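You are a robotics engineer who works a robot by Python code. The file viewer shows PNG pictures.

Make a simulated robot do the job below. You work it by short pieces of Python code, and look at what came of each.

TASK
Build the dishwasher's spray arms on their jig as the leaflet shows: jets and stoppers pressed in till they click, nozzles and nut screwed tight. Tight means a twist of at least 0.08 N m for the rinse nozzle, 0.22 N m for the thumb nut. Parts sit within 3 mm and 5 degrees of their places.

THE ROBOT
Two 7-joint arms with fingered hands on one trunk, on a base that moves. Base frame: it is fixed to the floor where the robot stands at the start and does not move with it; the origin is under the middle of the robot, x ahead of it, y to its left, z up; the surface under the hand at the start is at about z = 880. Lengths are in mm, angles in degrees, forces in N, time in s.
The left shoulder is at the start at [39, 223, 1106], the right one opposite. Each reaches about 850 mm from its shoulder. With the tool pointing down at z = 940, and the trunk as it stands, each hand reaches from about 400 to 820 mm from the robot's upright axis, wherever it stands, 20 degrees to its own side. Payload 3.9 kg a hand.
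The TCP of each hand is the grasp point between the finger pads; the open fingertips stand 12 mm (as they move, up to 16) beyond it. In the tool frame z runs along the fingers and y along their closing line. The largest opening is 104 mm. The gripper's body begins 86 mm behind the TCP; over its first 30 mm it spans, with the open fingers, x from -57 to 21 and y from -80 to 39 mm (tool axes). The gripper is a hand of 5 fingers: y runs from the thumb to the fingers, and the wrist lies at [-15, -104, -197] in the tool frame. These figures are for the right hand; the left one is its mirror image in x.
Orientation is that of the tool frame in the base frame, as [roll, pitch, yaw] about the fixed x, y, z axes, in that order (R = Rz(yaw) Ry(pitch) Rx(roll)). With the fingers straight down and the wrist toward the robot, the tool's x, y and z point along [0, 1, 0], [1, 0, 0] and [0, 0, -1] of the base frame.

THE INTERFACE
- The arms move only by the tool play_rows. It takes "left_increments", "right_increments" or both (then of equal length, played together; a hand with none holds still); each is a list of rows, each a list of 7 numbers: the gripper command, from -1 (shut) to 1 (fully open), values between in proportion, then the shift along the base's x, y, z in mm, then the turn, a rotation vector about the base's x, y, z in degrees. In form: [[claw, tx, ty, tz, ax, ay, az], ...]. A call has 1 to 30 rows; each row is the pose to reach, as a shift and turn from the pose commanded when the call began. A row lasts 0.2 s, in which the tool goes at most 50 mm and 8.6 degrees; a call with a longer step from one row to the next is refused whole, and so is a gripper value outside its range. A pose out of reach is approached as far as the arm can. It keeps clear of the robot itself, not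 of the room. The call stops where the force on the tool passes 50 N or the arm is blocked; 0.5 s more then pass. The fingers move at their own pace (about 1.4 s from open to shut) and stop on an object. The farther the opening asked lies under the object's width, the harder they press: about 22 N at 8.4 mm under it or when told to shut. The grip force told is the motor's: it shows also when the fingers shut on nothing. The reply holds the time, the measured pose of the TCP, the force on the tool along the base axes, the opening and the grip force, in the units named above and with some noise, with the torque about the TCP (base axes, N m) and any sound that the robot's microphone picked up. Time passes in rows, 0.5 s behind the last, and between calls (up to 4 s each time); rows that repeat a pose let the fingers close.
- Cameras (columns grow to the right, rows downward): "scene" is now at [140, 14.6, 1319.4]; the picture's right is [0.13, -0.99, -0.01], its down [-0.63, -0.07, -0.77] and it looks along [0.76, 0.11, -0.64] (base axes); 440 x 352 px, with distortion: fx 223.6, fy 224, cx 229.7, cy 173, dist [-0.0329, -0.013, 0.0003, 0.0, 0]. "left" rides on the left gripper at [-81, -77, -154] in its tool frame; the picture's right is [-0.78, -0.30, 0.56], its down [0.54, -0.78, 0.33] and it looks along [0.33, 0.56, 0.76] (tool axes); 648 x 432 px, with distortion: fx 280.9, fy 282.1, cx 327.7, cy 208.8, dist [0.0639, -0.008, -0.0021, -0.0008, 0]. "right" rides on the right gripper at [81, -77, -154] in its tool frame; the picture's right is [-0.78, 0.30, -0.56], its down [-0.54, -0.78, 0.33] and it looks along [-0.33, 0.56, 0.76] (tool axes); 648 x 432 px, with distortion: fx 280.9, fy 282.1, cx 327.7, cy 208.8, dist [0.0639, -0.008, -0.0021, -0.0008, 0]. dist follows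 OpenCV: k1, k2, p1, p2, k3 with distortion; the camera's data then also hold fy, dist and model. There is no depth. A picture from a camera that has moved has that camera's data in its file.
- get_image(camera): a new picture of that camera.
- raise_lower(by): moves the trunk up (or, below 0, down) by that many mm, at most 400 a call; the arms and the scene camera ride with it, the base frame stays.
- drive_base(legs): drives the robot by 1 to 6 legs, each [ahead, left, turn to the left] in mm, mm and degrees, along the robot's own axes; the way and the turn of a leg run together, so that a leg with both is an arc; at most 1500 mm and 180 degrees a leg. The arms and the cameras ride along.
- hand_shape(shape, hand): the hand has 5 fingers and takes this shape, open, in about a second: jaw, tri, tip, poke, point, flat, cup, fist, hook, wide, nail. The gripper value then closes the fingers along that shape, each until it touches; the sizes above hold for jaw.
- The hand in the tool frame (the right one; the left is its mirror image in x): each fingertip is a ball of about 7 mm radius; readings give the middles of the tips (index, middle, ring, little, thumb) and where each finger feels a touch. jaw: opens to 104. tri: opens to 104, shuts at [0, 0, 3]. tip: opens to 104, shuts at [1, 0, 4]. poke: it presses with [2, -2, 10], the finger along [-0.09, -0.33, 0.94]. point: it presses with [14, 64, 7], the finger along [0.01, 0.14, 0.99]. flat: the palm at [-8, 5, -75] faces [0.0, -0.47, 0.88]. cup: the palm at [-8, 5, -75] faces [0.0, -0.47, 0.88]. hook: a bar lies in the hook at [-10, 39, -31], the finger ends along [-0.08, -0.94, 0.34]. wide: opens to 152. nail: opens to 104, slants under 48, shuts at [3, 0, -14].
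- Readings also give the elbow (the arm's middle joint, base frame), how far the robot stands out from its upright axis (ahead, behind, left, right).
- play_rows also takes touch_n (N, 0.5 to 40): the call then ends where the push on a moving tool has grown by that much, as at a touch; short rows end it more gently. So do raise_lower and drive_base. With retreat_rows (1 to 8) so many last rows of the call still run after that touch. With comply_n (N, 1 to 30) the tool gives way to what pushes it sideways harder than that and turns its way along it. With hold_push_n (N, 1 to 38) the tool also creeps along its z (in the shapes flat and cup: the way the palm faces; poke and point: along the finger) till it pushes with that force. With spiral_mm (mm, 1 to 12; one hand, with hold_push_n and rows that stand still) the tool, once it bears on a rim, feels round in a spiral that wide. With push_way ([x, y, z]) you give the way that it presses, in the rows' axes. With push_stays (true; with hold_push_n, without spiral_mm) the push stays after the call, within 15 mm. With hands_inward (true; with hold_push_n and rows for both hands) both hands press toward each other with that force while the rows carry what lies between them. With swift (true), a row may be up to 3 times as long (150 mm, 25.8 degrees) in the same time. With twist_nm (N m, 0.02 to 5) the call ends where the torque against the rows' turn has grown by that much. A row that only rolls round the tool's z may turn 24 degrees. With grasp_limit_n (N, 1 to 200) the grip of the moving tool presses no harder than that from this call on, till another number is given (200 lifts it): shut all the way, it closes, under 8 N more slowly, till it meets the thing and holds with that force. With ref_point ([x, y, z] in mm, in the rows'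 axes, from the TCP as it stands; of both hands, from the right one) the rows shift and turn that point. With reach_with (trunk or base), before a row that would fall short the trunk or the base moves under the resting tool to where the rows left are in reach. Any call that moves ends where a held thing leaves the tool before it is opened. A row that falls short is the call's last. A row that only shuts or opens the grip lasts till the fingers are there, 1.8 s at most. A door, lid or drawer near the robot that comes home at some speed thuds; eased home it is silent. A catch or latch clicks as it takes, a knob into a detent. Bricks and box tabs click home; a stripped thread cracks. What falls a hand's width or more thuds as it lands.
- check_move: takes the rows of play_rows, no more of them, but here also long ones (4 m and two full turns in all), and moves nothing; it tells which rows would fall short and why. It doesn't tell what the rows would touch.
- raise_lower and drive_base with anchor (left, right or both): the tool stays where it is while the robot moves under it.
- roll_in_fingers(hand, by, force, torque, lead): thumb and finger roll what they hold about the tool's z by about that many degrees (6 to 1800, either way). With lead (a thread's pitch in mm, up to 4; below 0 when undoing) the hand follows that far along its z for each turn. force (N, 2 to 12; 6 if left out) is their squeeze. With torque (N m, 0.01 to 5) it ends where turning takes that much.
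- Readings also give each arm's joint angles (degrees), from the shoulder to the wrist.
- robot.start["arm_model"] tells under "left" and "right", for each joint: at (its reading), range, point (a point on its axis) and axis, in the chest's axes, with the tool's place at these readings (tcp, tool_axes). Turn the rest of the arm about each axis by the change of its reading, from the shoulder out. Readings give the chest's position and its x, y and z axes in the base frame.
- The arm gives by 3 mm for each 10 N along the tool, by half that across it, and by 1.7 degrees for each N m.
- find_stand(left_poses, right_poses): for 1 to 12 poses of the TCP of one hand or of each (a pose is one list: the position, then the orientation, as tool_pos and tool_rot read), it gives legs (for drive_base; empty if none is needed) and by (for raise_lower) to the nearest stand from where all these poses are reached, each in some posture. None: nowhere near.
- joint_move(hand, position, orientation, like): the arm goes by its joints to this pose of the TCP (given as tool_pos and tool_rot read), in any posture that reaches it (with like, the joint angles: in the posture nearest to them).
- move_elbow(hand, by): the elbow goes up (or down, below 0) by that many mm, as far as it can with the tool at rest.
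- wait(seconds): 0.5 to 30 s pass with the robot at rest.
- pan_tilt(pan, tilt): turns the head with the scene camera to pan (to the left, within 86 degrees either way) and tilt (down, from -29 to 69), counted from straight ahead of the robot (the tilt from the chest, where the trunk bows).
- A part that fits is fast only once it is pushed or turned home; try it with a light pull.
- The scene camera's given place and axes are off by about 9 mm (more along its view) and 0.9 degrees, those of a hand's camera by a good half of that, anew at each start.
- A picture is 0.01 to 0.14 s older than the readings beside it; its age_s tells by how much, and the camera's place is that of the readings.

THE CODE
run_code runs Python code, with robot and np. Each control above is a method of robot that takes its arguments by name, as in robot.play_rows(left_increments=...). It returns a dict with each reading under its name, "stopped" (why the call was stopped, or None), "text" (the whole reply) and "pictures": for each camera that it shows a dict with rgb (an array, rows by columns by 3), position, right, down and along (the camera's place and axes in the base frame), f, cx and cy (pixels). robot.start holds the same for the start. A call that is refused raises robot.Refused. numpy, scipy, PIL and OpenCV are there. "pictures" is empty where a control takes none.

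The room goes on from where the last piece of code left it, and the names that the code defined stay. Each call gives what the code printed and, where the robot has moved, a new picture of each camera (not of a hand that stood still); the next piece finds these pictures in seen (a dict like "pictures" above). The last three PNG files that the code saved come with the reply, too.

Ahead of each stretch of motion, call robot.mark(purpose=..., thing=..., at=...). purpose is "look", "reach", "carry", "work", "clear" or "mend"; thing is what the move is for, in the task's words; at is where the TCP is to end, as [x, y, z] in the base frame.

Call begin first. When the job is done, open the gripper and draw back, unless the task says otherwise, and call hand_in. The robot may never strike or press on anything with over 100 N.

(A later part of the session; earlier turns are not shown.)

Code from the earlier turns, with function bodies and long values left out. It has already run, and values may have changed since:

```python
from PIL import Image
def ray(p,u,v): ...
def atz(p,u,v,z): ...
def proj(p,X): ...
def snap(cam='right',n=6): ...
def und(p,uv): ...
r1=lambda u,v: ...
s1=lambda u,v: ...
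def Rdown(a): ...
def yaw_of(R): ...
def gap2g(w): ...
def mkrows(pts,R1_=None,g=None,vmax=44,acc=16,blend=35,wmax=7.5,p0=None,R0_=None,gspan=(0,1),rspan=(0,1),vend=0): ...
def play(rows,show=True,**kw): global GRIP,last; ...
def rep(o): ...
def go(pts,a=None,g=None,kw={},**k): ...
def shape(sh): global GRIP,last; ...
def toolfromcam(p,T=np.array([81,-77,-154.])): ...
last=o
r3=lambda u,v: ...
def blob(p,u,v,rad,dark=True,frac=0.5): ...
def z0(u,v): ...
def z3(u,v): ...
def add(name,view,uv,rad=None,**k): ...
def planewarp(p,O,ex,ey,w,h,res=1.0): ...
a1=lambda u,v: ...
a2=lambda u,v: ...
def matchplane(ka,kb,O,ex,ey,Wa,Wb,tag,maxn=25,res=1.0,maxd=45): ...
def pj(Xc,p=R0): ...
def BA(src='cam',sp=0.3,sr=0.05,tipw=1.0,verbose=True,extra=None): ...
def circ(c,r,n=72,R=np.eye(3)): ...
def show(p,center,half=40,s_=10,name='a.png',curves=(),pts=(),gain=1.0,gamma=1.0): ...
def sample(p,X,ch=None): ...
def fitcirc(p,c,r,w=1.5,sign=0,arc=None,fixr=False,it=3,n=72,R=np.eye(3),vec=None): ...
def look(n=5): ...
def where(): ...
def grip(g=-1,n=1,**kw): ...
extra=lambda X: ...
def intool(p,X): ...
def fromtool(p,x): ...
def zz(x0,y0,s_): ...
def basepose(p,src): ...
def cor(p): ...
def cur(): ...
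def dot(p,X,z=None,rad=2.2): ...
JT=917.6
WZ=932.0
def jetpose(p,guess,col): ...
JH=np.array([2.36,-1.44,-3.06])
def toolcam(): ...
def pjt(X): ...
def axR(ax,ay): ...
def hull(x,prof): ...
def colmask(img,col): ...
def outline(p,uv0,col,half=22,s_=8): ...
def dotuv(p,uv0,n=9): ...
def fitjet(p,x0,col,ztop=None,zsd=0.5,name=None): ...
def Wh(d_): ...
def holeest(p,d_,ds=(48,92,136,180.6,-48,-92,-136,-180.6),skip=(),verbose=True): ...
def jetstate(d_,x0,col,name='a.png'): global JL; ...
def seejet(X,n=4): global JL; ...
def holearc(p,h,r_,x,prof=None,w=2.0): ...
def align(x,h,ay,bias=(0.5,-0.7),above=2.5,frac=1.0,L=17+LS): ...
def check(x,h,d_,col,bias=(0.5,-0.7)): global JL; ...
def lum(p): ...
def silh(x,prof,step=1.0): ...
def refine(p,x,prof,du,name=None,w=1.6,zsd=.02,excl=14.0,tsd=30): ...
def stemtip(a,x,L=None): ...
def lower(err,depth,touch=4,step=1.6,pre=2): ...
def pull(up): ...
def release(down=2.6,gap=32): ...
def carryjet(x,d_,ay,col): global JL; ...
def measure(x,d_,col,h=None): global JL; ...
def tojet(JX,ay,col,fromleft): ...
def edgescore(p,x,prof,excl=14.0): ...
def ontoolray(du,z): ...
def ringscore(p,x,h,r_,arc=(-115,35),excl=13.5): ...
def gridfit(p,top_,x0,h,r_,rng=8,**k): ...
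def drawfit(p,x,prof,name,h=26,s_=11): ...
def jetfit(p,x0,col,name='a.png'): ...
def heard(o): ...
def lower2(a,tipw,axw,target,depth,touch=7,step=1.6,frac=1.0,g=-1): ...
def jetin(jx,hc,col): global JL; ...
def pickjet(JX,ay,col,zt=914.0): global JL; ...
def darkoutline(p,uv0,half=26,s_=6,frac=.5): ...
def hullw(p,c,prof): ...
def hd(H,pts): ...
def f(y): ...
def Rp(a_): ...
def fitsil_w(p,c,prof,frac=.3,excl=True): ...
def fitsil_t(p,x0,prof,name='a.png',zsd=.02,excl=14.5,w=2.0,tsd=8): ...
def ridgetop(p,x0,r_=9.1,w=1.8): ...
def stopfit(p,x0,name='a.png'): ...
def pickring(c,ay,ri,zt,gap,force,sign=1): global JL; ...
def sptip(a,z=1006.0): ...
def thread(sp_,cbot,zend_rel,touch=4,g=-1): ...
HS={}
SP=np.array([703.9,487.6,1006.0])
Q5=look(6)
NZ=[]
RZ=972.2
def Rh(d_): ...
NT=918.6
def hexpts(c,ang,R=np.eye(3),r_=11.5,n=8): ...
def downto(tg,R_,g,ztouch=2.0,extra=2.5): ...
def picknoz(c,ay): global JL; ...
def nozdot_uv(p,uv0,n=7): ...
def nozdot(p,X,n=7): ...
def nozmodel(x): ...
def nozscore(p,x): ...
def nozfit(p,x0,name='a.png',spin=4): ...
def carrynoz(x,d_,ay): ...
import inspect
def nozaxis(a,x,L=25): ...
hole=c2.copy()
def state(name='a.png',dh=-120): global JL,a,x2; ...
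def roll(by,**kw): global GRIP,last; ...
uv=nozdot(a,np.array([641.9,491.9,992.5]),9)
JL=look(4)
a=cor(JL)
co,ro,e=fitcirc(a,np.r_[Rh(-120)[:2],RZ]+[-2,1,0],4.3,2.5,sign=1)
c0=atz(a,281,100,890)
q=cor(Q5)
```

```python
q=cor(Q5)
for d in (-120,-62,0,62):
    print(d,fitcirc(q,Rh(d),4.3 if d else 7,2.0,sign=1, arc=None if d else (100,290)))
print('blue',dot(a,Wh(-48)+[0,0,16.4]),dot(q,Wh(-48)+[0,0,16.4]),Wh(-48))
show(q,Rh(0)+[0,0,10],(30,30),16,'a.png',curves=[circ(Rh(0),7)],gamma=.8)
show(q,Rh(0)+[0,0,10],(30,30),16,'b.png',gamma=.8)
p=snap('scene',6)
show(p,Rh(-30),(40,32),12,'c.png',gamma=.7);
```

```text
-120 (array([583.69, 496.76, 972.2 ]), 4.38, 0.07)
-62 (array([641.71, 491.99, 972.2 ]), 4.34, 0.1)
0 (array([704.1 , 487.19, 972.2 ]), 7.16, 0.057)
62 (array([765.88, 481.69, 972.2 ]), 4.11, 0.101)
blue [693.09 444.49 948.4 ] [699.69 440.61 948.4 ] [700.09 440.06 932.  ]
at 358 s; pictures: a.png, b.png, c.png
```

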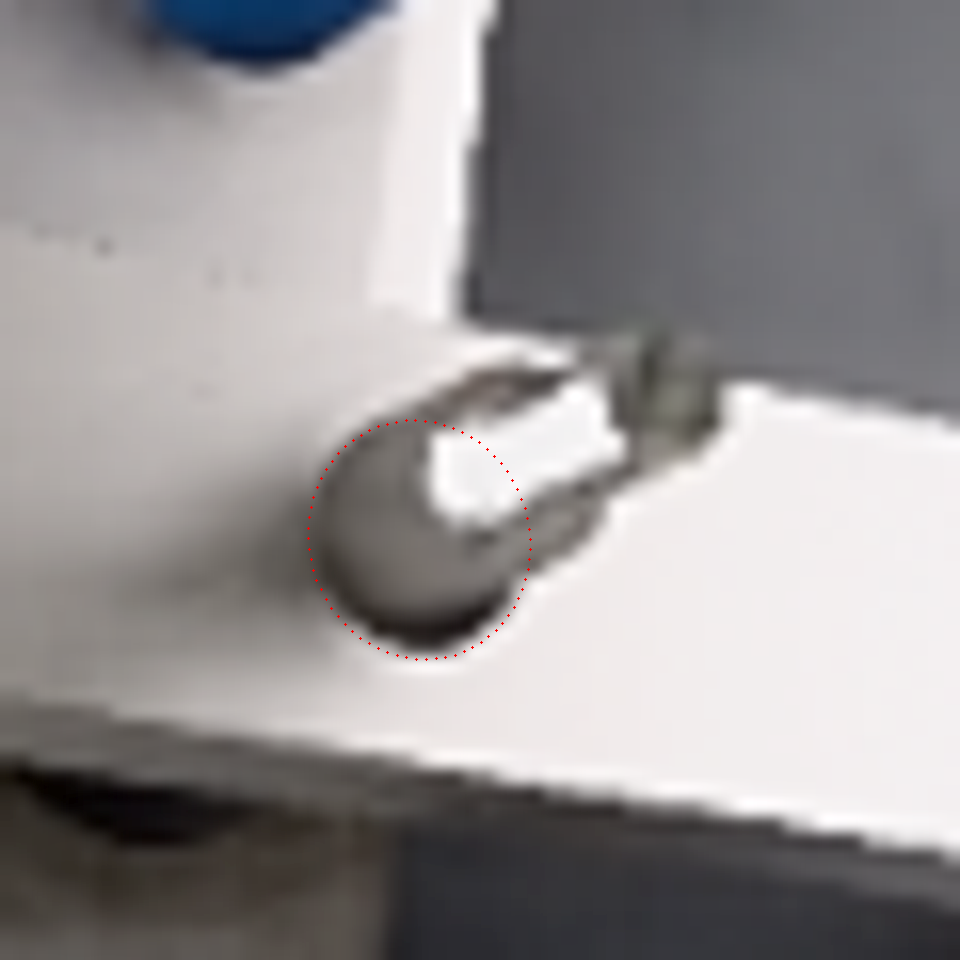

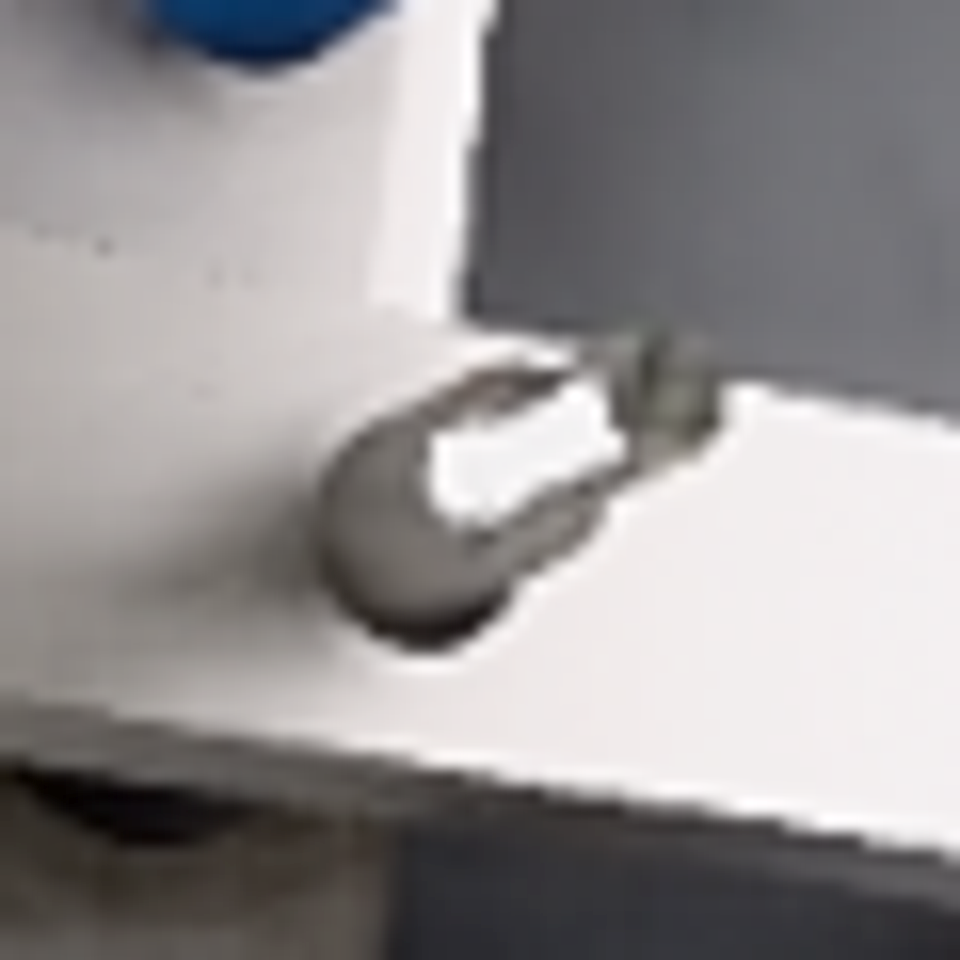

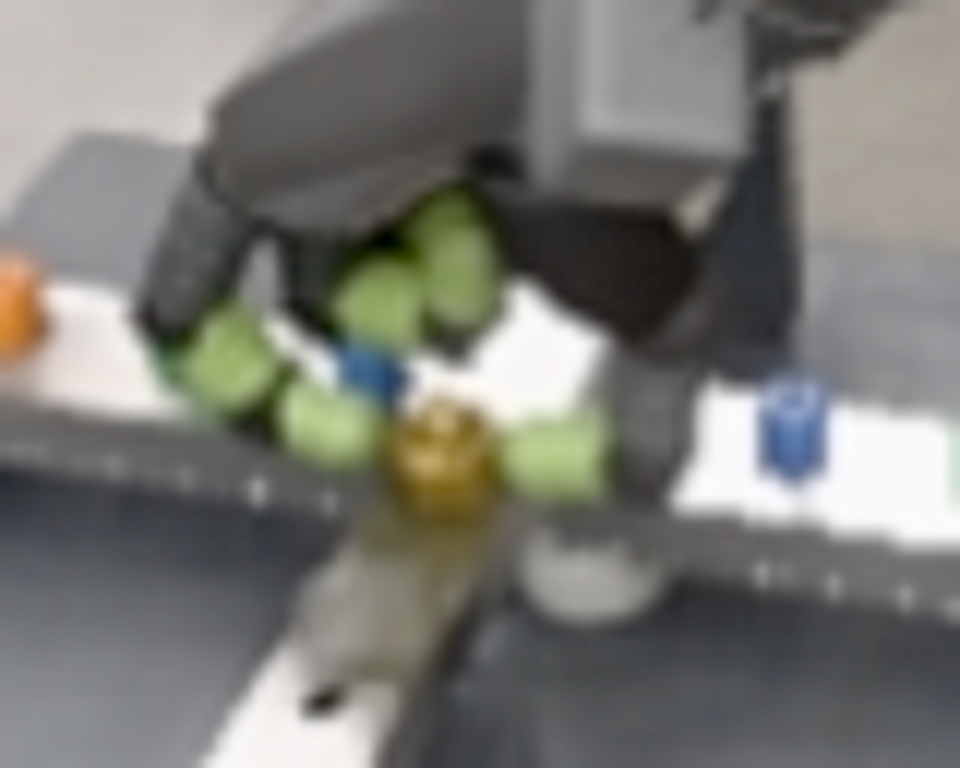

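```python
def nozz(dref,dn,name='b.png',z0=991):
    """height of the top dot of the nozzle in hole dn, from a free hole dref in the same picture"""
    global JL,a
    JL=look(4); a=cor(JL)
    co,ro,e=fitcirc(a,Rh(dref),4.3,3.2,sign=1); co,ro,e=fitcirc(a,co,4.3,1.2,sign=1)
    u=(co-np.r_[SP[:2],RZ]); u/=np.linalg.norm(u); ex=co+u*(dn-dref)*np.sign(dref)
    uv=nozdot(a,np.r_[ex[:2],z0],7); o_,d_=ray(a,*uv); s=(ex[:2]-o_[:2])@d_[:2]/(d_[:2]@d_[:2]); X=o_+s*d_
    print('T',a['T'],'ref',co,ro,e,'hole',ex,'dot',X,'over seat',round(X[2]-RZ-17.5,2))
    if name: show(a,ex+[0,0,10],(60,60),8,name,pts=[X],gamma=.7)
    return X
o=roll(900,force=8,torque=0.12,lead=1.5)
X=nozz(-120,-62)
```

```text
time: 420.2 | tool_pos: [645.1, 493.3, 966.8] | tool_rot: [179.4, 0.0, 170.1] | wrist_force: [0.1, 0.4, 0.4] | mean force: [0.4, -0.53, 0.58] | ft_torque: [0.01, -0.03, 0.0] | finger_gap: 23.8 | gripper_force: 0.0 | shape: nail | fingertips: [[7.5, 18.3, -14.3], [-8.1, -2.9, -50.1], [-25.3, -5.9, -59.1], [-36.0, -7.1, -64.9], [-1.8, -18.4, -16.2]] | joint angles: [89.2, 39.2, -70.3, 101.0, 81.2, -69.0, 10.2] | elbow: [621.5, 94.8, 1078.3] | fingers rolled: 895.0 | strokes: 30
T [644.79 493.56 966.4 ] ref [583.06 498.55 972.2 ] 4.3 0.065 hole [640.82 493.32 972.2 ] dot [640.94 493.14 989.58] over seat -0.12
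at 420 s; pictures: scene, b.png
```

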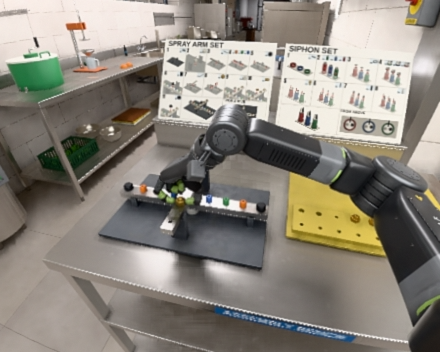

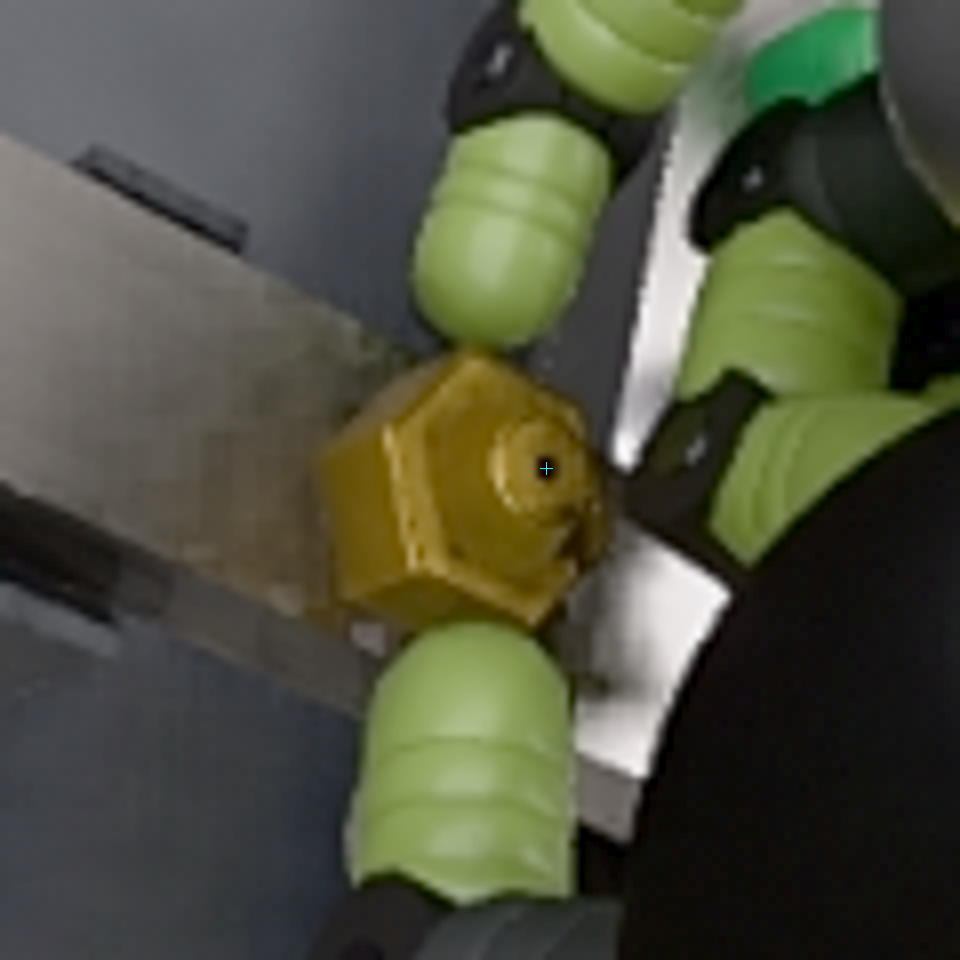

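```python
xt=intool(a,X); print(xt)
x3=nozfit(a,np.r_[xt,-0.5,1.5,0],'a.png',spin=28); print(x3)
print(last['text'])
```

```text
[  3.72  -0.82 -23.19]
[  3.72  -0.82 -23.19   0.5   -2.5   -8.  ]
time: 420.2
left_tool_pos: [318.5, 781.8, 1271.5]
left_tool_rot: [179.9, 0.1, 119.4]
left_wrist_force: [-0.4, -0.3, -0.4]
left_mean force: [0.01, -0.03, 0.02]
left_ft_torque: [-0.03, 0.01, -0.01]
left_finger_gap: 103.7
left_gripper_force: 0.0
left_shape: jaw
left_fingertips: [[-5.9, 57.8, 3.0], [10.8, 58.8, 4.3], [27.3, 60.1, -0.1], [43.1, 56.4, -19.1], [0.2, -58.9, 1.6]]
left_joint angles: [7.0, 126.7, 41.7, 96.1, 118.8, -86.8, 28.9]
left_elbow: [-37.6, 747.8, 1310.1]
right_tool_pos: [645.1, 493.3, 966.8]
right_tool_rot: [179.4, 0.0, 170.1]
right_wrist_force: [0.1, 0.4, 0.4]
right_mean force: [0.4, -0.53, 0.58]
right_ft_torque: [0.01, -0.03, 0.0]
right_finger_gap: 23.8
right_gripper_force: 0.0
right_shape: nail
right_fingertips: [[7.5, 18.3, -14.3], [-8.1, -2.9, -50.1], [-25.3, -5.9, -59.1], [-36.0, -7.1, -64.9], [-1.8, -18.4, -16.2]]
right_joint angles: [89.2, 39.2, -70.3, 101.0, 81.2, -69.0, 10.2]
right_elbow: [621.5, 94.8, 1078.3]
trunk travel left (down, up): [-224.0, 168.0]
robot x, y, heading: [155.7, 305.0, 29.2]
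stands out: [583.0, 405.0, 558.0, 489.0]
chest position: [152.1, 306.9, 1108.1]
chest axes: [[0.8661, 0.4892, -0.1026], [-0.4918, 0.8707, -0.0007], [0.089, 0.0511, 0.9947]]
head pan, tilt: [-22.0, 29.9]
fingers rolled: 895.0
strokes: 30
at 420 s; pictures: a.png
```

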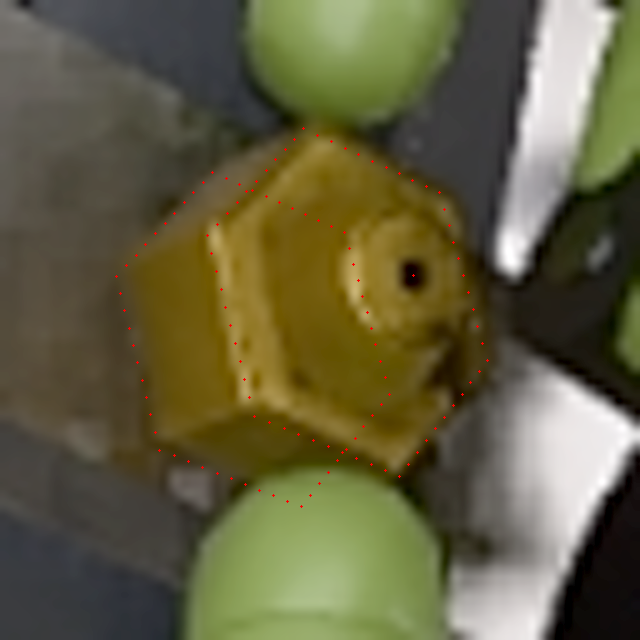

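```python
t,R=cur(); dxy=R@np.array([1.0,-0.3,0])
o=play([[gap2g(21),dxy[0],dxy[1],0.5,0,0,4],[gap2g(18),dxy[0],dxy[1],0.5,0,0,8],[-1,dxy[0],dxy[1],0.5,0,0,8],[-1,dxy[0],dxy[1],0.5,0,0,8],[-1,dxy[0],dxy[1],0.5,0,0,8]],grasp_limit_n=14)
t,R=cur(); rp=R@np.array([2.7,-0.5,-12])
o=play([[-1,0,0,0,0,0,-3.0*i] for i in range(1,15)],twist_nm=0.12,ref_point=[float(v) for v in rp])
X=nozz(-120,-62); xt=intool(a,X); x3=nozfit(a,np.r_[xt,-0.5,1.5,0],'a.png',spin=28); print(x3)
```

```text
time: 422.0 | tool_pos: [643.7, 493.4, 967.6] | tool_rot: [179.0, 0.0, 177.8] | wrist_force: [-0.9, -1.8, 1.5] | mean force: [-0.09, -0.72, 1.72] | ft_torque: [-0.02, 0.01, 0.01] | finger_gap: 15.7 | gripper_force: 14.2 | shape: nail | fingertips: [[2.6, 15.2, -13.3], [-8.8, -2.8, -58.0], [-25.3, -6.2, -64.0], [-36.8, -6.1, -70.0], [3.3, -16.4, -14.9]] | touch: [[0.5, 10.3, -10.6], -, -, -, [-0.7, -9.6, -10.3]] | joint angles: [88.3, 38.8, -68.8, 98.2, 86.7, -69.1, -0.6] | elbow: [621.2, 98.3, 1078.5] | right joints allow a turn about the tool's z of: [200.0, -140.0]
time: 423.5 | tool_pos: [644.0, 493.5, 967.5] | tool_rot: [179.2, -0.1, 167.6] | wrist_force: [-1.2, -0.7, -0.5] | ft_torque: [0.0, 0.0, 0.14] | finger_gap: 15.7 | gripper_force: 14.1 | shape: nail | fingertips: [[2.6, 15.2, -13.3], [-9.1, -2.3, -58.5], [-25.2, -4.9, -64.9], [-36.8, -5.2, -70.2], [0.4, -14.7, -14.9]] | touch: [[-1.7, 10.4, -9.4], -, -, -, [1.3, -10.5, -13.5]] | joint angles: [89.0, 39.3, -69.9, 102.1, 79.3, -69.4, 13.6] | elbow: [620.4, 90.5, 1079.8] | right joints allow a turn about the tool's z of: [180.0, -160.0] | stopped in row 5 (right hand): the torque grew by the amount asked; the commanded pose is now the measured one
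T [643.63 492.95 967.06] ref [584.44 498.42 972.2 ] 4.29 0.087 hole [642.2  493.19 972.2 ] dot [642.4  492.86 989.23] over seat -0.47
[  1.21  -0.02 -22.17  -1.     1.5   -6.  ]
at 423 s; pictures: scene, right, b.png, a.png
```

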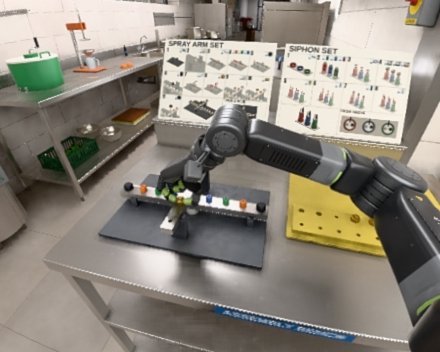

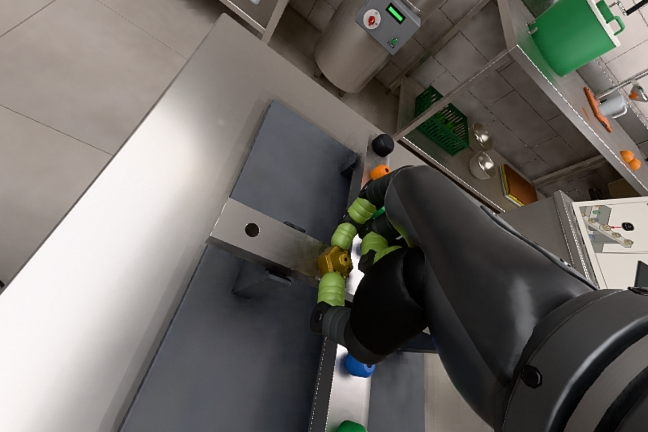

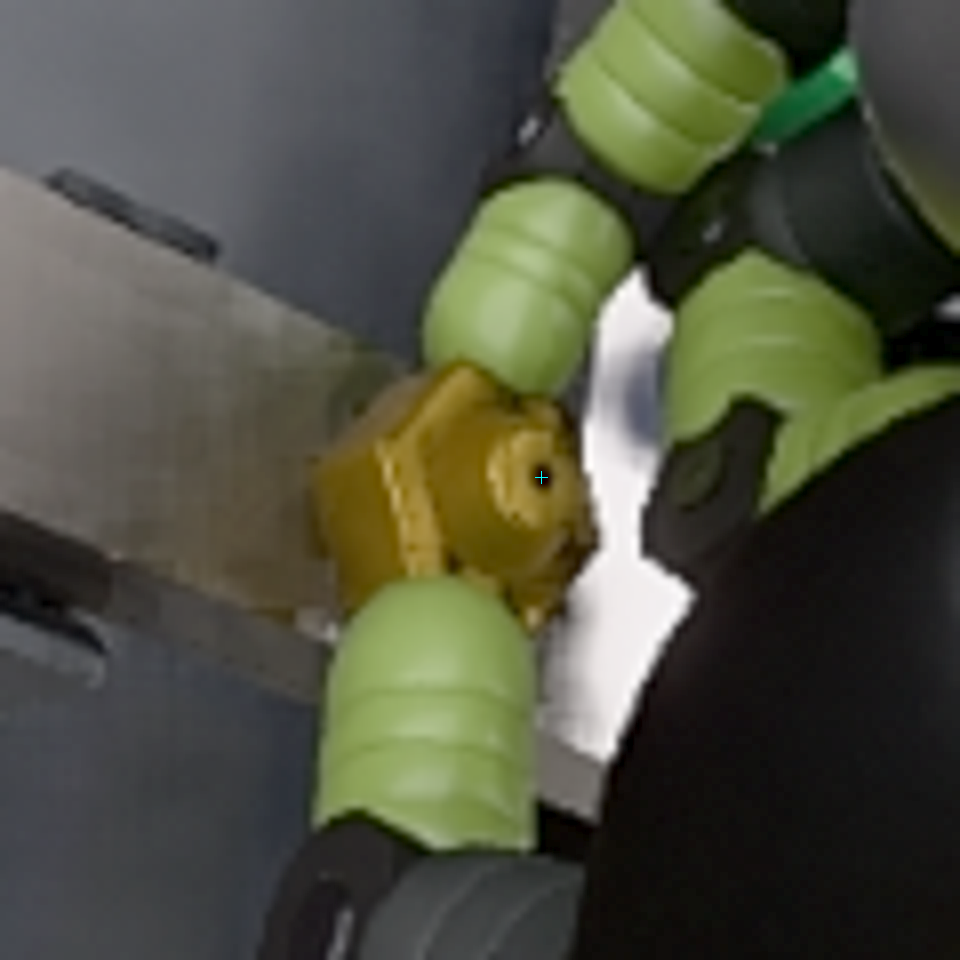

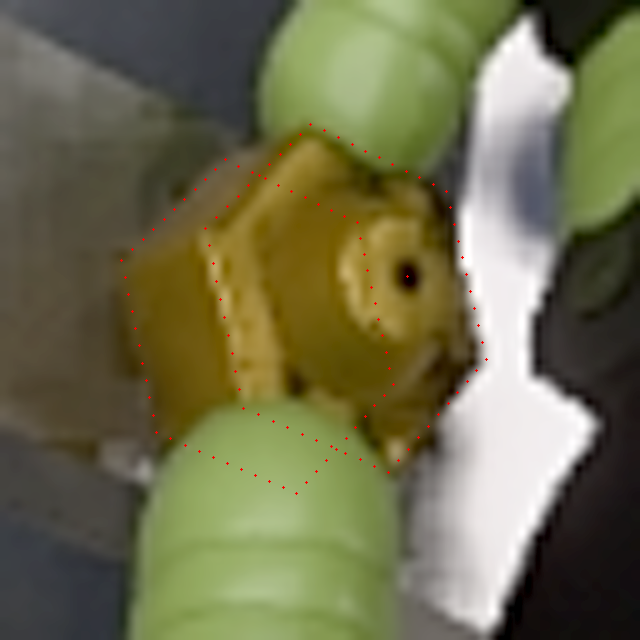

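```python
def letgo(gap=31,back=5):
    play([[gap2g(22),0,0,0,0,0,back*.6],[gap2g(gap-3),0,0,1,0,0,back]],show=False)
def hovernoz(i,ay=24,up=1010):
    tg=NZ[i][:3].copy(); tg=np.r_[tg[:2],0]-Rdown(ay)@np.array([2.4,-0.8,0]); tg[2]=930
    t,R=cur(); robot.mark(purpose='reach',thing='rinse nozzle',at=[float(v) for v in tg[:2]]+[895])
    return go([[t[0],t[1],up+10],[tg[0],tg[1]+15,up-15],tg],ay,g=gap2g(31),blend=[22,50],rspan=(.15,.85),gspan=(0,.05))
print(NZ)
robot.mark(purpose='clear',thing='rinse nozzle',at=[644,493,1010])
letgo()
o=hovernoz(1)
JL=look(3); a=cor(JL); uv=nozdot(a,np.r_[NZ[1][:2],NT],8); Xn=atz(a,*uv,NT); xt=intool(a,Xn); print(a['T'],Xn,xt)
x3=nozfit(a,np.r_[xt,-0.5,1.5,0],'a.png',spin=28); print(x3)
```

```text
[array([720.83, 106.79, 918.83]), array([715.15,  61.94, 918.3 ]), array([709.51,  17.51, 918.59]), array([703.74, -26.32, 919.79])]
time: 428.5 | tool_pos: [718.9, 61.7, 931.2] | tool_rot: [179.7, -0.2, 114.1] | wrist_force: [0.6, -0.2, 0.3] | ft_torque: [0.0, 0.02, -0.03] | finger_gap: 30.9 | gripper_force: 0.0 | shape: nail | fingertips: [[1.9, 22.8, -11.8], [-9.2, -3.0, -46.7], [-25.2, -6.5, -55.9], [-36.0, -8.8, -62.1], [1.5, -24.0, -14.8]] | joint angles: [82.3, 106.4, -75.2, 118.5, 81.1, -54.6, 22.1] | elbow: [387.9, -181.2, 1126.0] | right joints allow a turn about the tool's z of: [80.0, -190.0]
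[718.36  62.29 930.17] [714.42  63.01 918.6 ] [ 2.22 -3.37 11.56]
[ 2.22 -3.37 11.56 -0.5   0.5   0.  ]
at 429 s; pictures: scene, right, a.png
```

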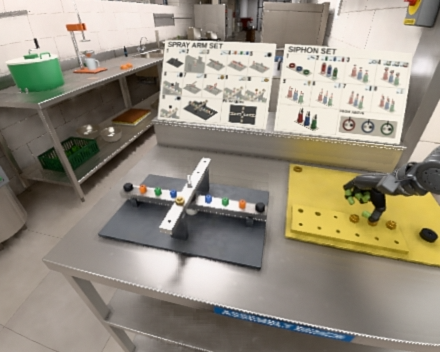

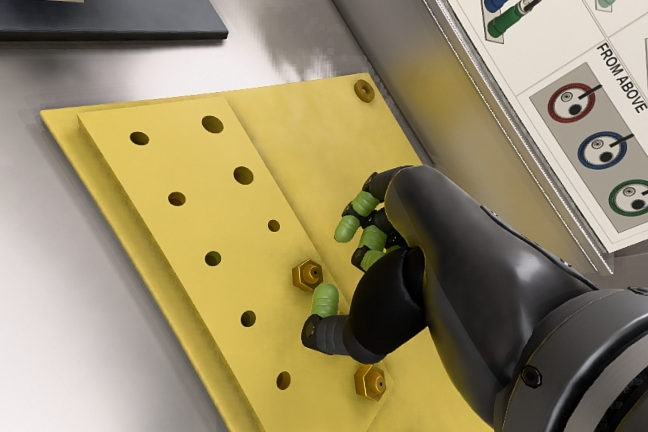

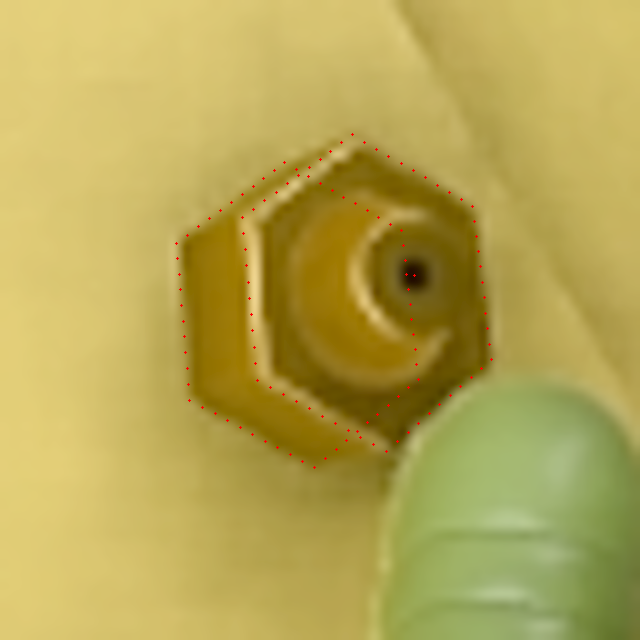

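```python
def picknail(xt,ay=24):
    global JL,a
    t,R=cur(); d=a['TR']@np.array([xt[0]-2.4,xt[1]+0.8,0]); tg=t+d; tg[2]=894.5
    o=downto(tg,Rdown(ay),gap2g(31),2.5,4)
    JL=look(3); a=cor(JL); uv=nozdot_uv(a,pjt(np.array([2.4,-0.8,-22.6])),7); Xn=atz(a,*uv,NT); e=intool(a,Xn); print('down',a['T'],Xn,e)
    if abs(e[0]-2.4)>2.5 or abs(e[1]+.8)>2.5 or a['T'][2]>897.5: print('CHECK'); return None
    d=a['TR']@np.array([e[0]-2.5,e[1]+0.7,0])*0.7; d[2]=0.7
    o=play([[gap2g(25),*d,0,0,0],[gap2g(20),*d,0,0,0]]+[[-1,*d,0,0,0]]*3,grasp_limit_n=10)
    JL=look(3); a=cor(JL); uv=nozdot_uv(a,pjt(np.array([2.4,-0.8,-22.4])),7); Xn=atz(a,*uv,NT); e=intool(a,Xn); print('held',a['T'],Xn,e)
    x=nozfit(a,np.r_[e,-0.5,1.5,0],'a.png',spin=8); print(x); return x
nx=picknail(xt)
```

```text
time: 431.2 | tool_pos: [713.4, 60.0, 895.4] | tool_rot: [-179.8, 0.0, 113.5] | wrist_force: [1.1, 0.2, 0.7] | ft_torque: [0.01, 0.0, 0.01] | finger_gap: 30.8 | gripper_force: 0.0 | shape: nail | fingertips: [[1.6, 23.1, -13.8], [-9.2, -3.0, -46.7], [-25.2, -6.5, -55.9], [-36.0, -8.8, -62.1], [1.5, -24.0, -14.8]] | touch: [[6.7, 18.7, -5.6], -, -, -, -] | joint angles: [79.2, 106.6, -79.4, 119.2, 76.5, -48.8, 25.1] | elbow: [390.2, -183.7, 1132.0] | right joints allow a turn about the tool's z of: [90.0, -190.0] | stopped in row 11 (right hand): the force on the tool changed by as much as was asked; the commanded pose now lies on the row's line, as far along as the tool got
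down [713.88  59.93 895.24] [713.57  62.79 918.6 ] [  2.75   0.77 -23.36]
time: 433.4 | tool_pos: [715.5, 59.8, 896.3] | tool_rot: [-179.8, 0.1, 113.5] | wrist_force: [0.1, 0.7, 2.7] | mean force: [0.13, 0.11, 0.88] | ft_torque: [-0.02, -0.03, 0.01] | finger_gap: 15.7 | gripper_force: 9.8 | shape: nail | fingertips: [[2.6, 15.2, -13.4], [-8.5, -2.4, -57.1], [-25.5, -6.6, -64.5], [-37.1, -5.5, -68.9], [2.8, -15.9, -15.2]] | touch: [[0.0, 9.7, -10.2], -, -, -, [1.6, -10.3, -12.0]] | joint angles: [79.3, 106.5, -79.2, 119.1, 76.6, -49.1, 25.1] | elbow: [390.0, -182.6, 1131.7] | right joints allow a turn about the tool's z of: [90.0, -190.0]
held [715.22  59.94 896.16] [712.79  62.64 918.6 ] [  3.39  -1.22 -22.45]
[  3.39  -1.22 -22.45  -1.     2.5   -2.  ]
at 433 s; pictures: scene, right, a.png
```

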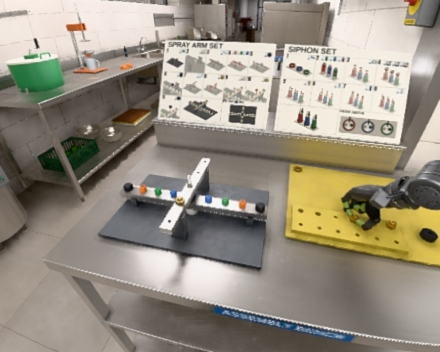

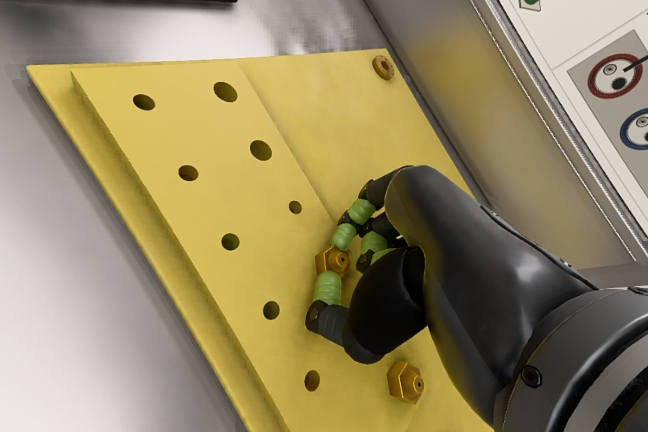

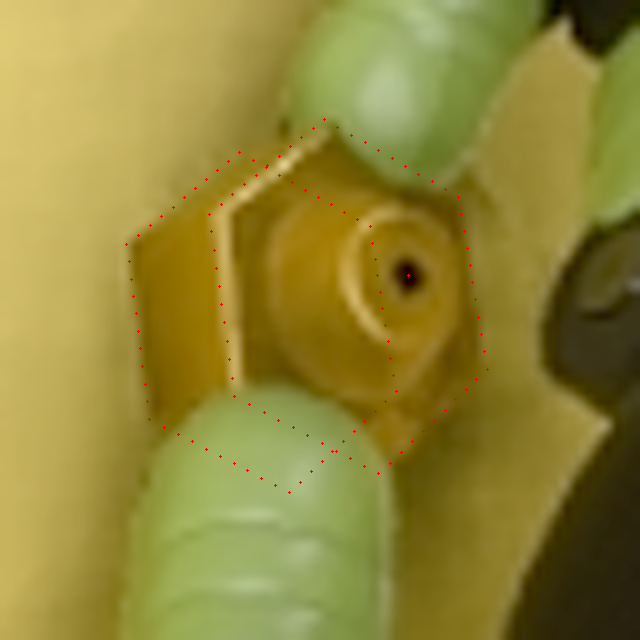

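```python
RD=np.array([0.9957,-0.0927,0]); RC=np.array([703.9,487.3,RZ]); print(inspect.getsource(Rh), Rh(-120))
def carry2(x,d_,ay,zc=1012,hov=19):
    h=Rh(d_); xy=h-Rdown(ay)@[x[0],x[1],0]; t,R=cur(); zh=RZ+17.6+x[2]+hov
    robot.mark(purpose='carry',thing='rinse nozzle',at=[float(xy[0]),float(xy[1]),972.])
    r1=[[-1,0,0,6.,0,0,0],[-1,0,0,14.,0,0,0]]
    r2=mkrows([[t[0],t[1],zc],[xy[0],xy[1]-10,zc],[xy[0],xy[1],zh]],Rdown(ay),-1,blend=[70,22],rspan=(.15,.85),p0=t+[0,0,14])
    for r in r2: r[3]+=14
    return play(r1+r2)
def holeview(d_,name='b.png',arc=None):
    global JL,a,nx
    JL=look(4); a=cor(JL)
    c,r,e=fitcirc(a,Rh(d_),4.3,2.8,sign=1,arc=arc,fixr=True); c,r,e=fitcirc(a,c,4.3,1.2,sign=1,arc=arc)
    nx=nozfit(a,nx,'a.png'); top=fromtool(a,nx[:3]); print('T',a['T'],'hole',c,r,e,'nx',nx,'top',top,'off',top-c)
    show(a,c+[0,0,15],(60,60),8,name,curves=[circ(c,4.3)],pts=[top],gamma=.7)
    return c
o=carry2(nx,-120,85)
hole=holeview(-120)
```

```text
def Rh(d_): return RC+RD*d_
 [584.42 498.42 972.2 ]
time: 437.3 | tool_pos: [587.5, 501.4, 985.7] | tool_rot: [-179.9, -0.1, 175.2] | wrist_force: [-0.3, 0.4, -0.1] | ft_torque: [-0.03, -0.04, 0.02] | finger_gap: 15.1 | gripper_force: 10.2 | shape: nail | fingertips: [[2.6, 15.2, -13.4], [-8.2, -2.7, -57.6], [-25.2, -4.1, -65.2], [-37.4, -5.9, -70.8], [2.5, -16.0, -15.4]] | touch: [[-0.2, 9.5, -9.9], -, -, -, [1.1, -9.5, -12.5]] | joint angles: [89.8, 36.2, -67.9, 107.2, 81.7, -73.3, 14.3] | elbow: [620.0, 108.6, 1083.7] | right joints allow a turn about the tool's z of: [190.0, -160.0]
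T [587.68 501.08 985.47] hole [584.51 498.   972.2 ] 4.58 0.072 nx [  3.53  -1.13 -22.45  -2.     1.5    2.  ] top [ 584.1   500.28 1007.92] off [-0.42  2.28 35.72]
at 437 s; pictures: scene, right, a.png, b.png
```

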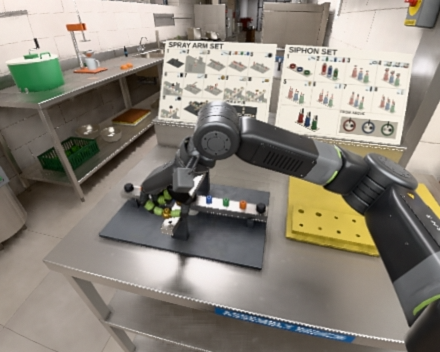

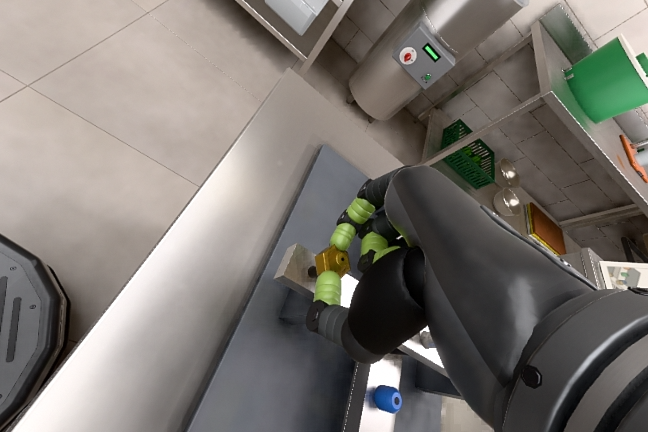

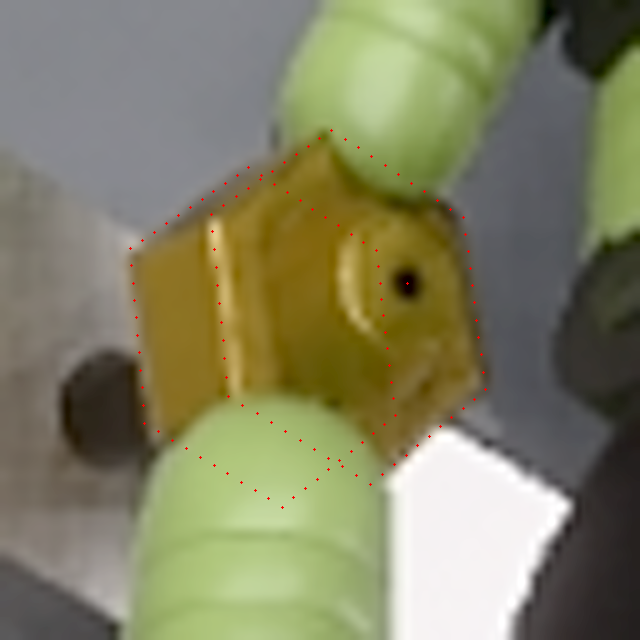

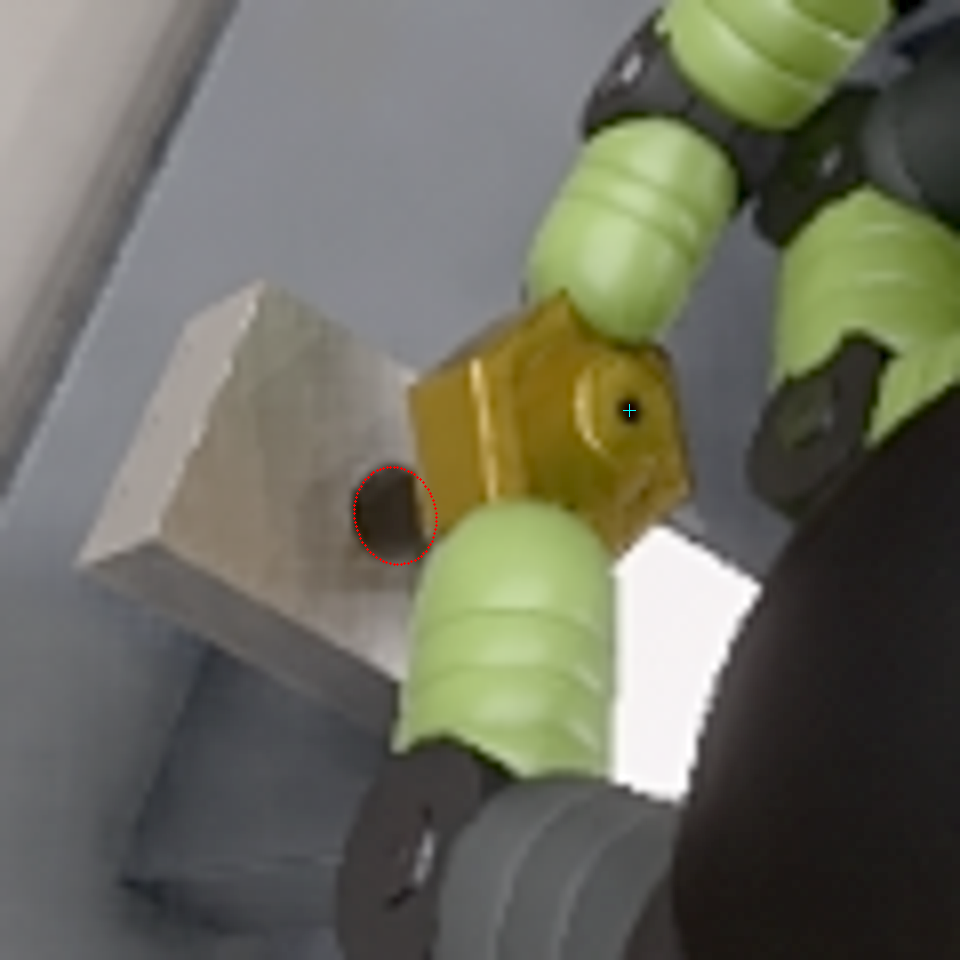

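```python
def edgeoff(p,A,B,w=2.0,n=14):
    A=np.array(A,float);B=np.array(B,float); u=(B-A)/np.linalg.norm(B-A); nn=np.array([-u[1],u[0],0]); ds=np.arange(-w-.3,w+.31,.1)
    Xs=np.linspace(A,B,n)[:,None,:]+ds[None,:,None]*nn; I=sample(p,Xs).mean(0); G=np.linalg.norm(I[6:]-I[:-6],axis=-1); j=G.argmax()
    k=slice(max(0,j-5),j+6); wt=np.clip(G[k]-0.6*G[j],0,None); return float((ds[3:-3][k]*wt).sum()/wt.sum()),round(float(G[j]),1)
RN=np.array([-RD[1],RD[0],0])
c,r,e=fitcirc(a,hole,4.3,1.2,sign=1,arc=(105,280),fixr=True); print(c,r,e, fitcirc(a,c,4.3,1.0,sign=1,arc=(105,280)))
hole=c
def endref(p,c,sg=-1):
    E=c+RD*20*sg
    e0=edgeoff(p,E-RN*10,E+RN*10,2.5); e1=edgeoff(p,c+RD*sg*18+RN*13,c+RD*sg*8+RN*13); e2=edgeoff(p,c+RD*sg*18-RN*13,c+RD*sg*6-RN*13)
    return e0,e1,e2
print(endref(a,c))
E=c-RD*20
show(a,c+[0,0,5],(45,45),10,'b.png',curves=[circ(c,4.3),np.linspace(E-RN*13,E+RN*13,20),np.linspace(E-RN*13,c-RN*13,20),np.linspace(E+RN*13,c+RN*13,20)],gamma=.7);
```

```text
[584.16 497.98 972.2 ] 4.3 0.073 (array([584.27, 498.03, 972.2 ]), 4.4, 0.081)
((-0.17471198965337967, 52.9), (0.24869962063944923, 13.9), (0.19969987987878363, 45.1))
at 437 s; pictures: b.png
```

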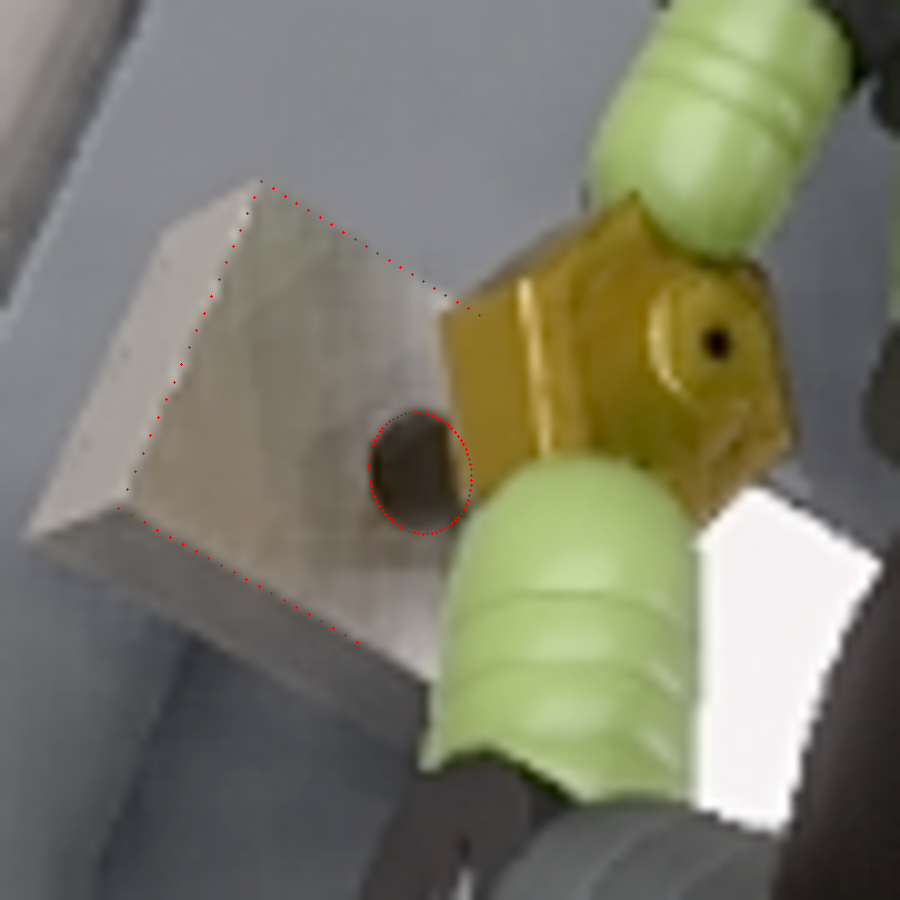

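```python
def holefromend(p,c,sg=-1):
    for k in range(2):
        e0,e1,e2=endref(p,c,sg)
        w1,w2=e1[1]**2,e2[1]**2
        c=c-RD*e0[0]+RN*(-sg)*(e1[0]*w1+e2[0]*w2)/(w1+w2)
    return c,(e0,e1,e2)
print(holefromend(a,hole))
hole=np.array([584.25,498.15,RZ])
top=fromtool(a,nx[:3]); d=hole-top+[-0.2,0,27.3]
o=play([[-1,*[float(v) for v in d*f*np.array([min(1,f*1.5)/f,min(1,f*1.5)/f,1])],0,0,0] for f in (.4,.8,1,1)])
JL=look(4); a=cor(JL); c,es=holefromend(a,hole); nx=nozfit(a,nx,'a.png'); top=fromtool(a,nx[:3]); print(c,es,nx,top,top-c)
```

```text
(array([584.36, 498.17, 972.2 ]), ((-0.0030761747658846427, 55.6), (0.044647411230868884, 13.7), (-0.0049502435066754785, 44.9)))
time: 439.2 | tool_pos: [586.8, 497.4, 979.2] | tool_rot: [179.9, 0.2, 175.0] | wrist_force: [0.1, 0.2, 0.1] | ft_torque: [0.01, 0.03, -0.01] | finger_gap: 15.1 | gripper_force: 10.3 | shape: nail | fingertips: [[2.6, 15.2, -13.4], [-8.2, -2.7, -57.6], [-25.2, -4.1, -65.2], [-37.4, -5.9, -70.8], [2.5, -16.0, -15.4]] | touch: [[0.0, 10.5, -10.7], -, -, -, [0.4, -10.1, -11.9]] | joint angles: [88.7, 37.3, -68.0, 108.5, 80.9, -72.5, 14.4] | elbow: [620.4, 105.1, 1079.1] | right joints allow a turn about the tool's z of: [180.0, -170.0]
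[584.38 499.42 972.2 ] ((-0.010209578794701808, 58.9), (0.004759036607950408, 28.5), (-0.014822690947191937, 24.9)) [  3.51  -1.1  -22.45  -1.5    1.    -2.  ] [ 583.18  496.51 1001.68] [-1.21 -2.91 29.48]
at 439 s; pictures: scene, right, a.png
```

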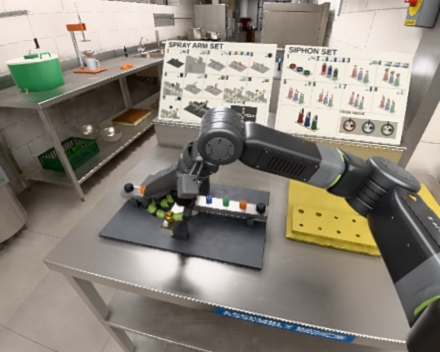

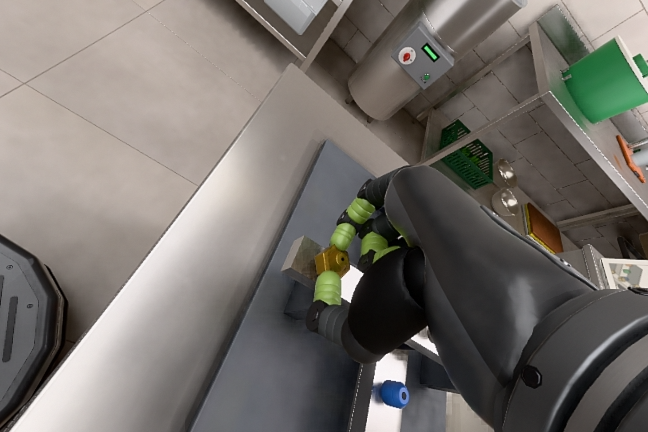

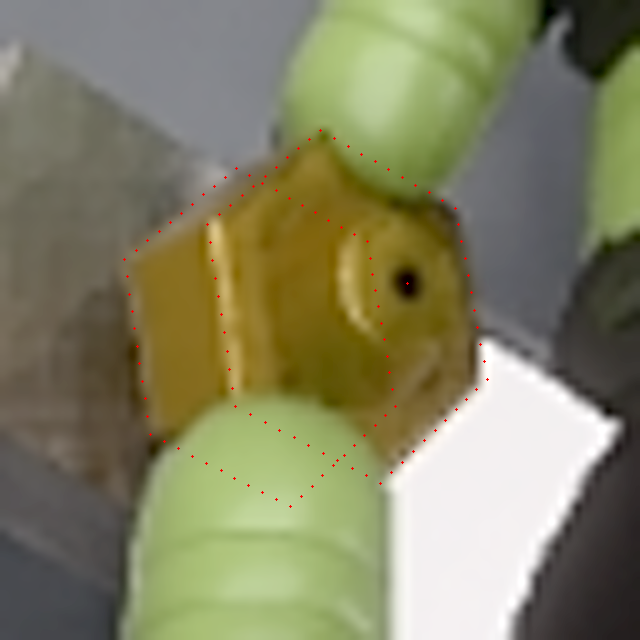

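```python
def nudge(d,g=-1):
    d=[float(v) for v in d]
    return play([[g,d[0]*.6,d[1]*.6,d[2]*.5,0,0,0],[g,*d,0,0,0],[g,*d,0,0,0]],show=False)
def chk(c,sg=-1,name='a.png'):
    global JL,a,nx
    JL=look(4); a=cor(JL); c,es=holefromend(a,c,sg); nx=nozfit(a,nx,name); top=fromtool(a,nx[:3]); print('T',a['T'],last['right_tool_pos'],last['right_tool_rot'],'hole',c,[e[1] for e in es],nx,'off',top-c); return c,top-c
o=nudge([0.9,2.4,-2.0]); hole,off=chk(c)
```

```text
T [588.46 497.45 976.96] [589.5, 497.4, 978.3] [179.9, 0.2, 175.0] hole [585.   497.96 972.2 ] [56.3, 33.1, 20.5] [  3.51  -1.12 -22.45  -1.5    1.    -2.  ] off [-0.22 -1.37 27.19]
at 440 s; pictures: scene, a.png
```

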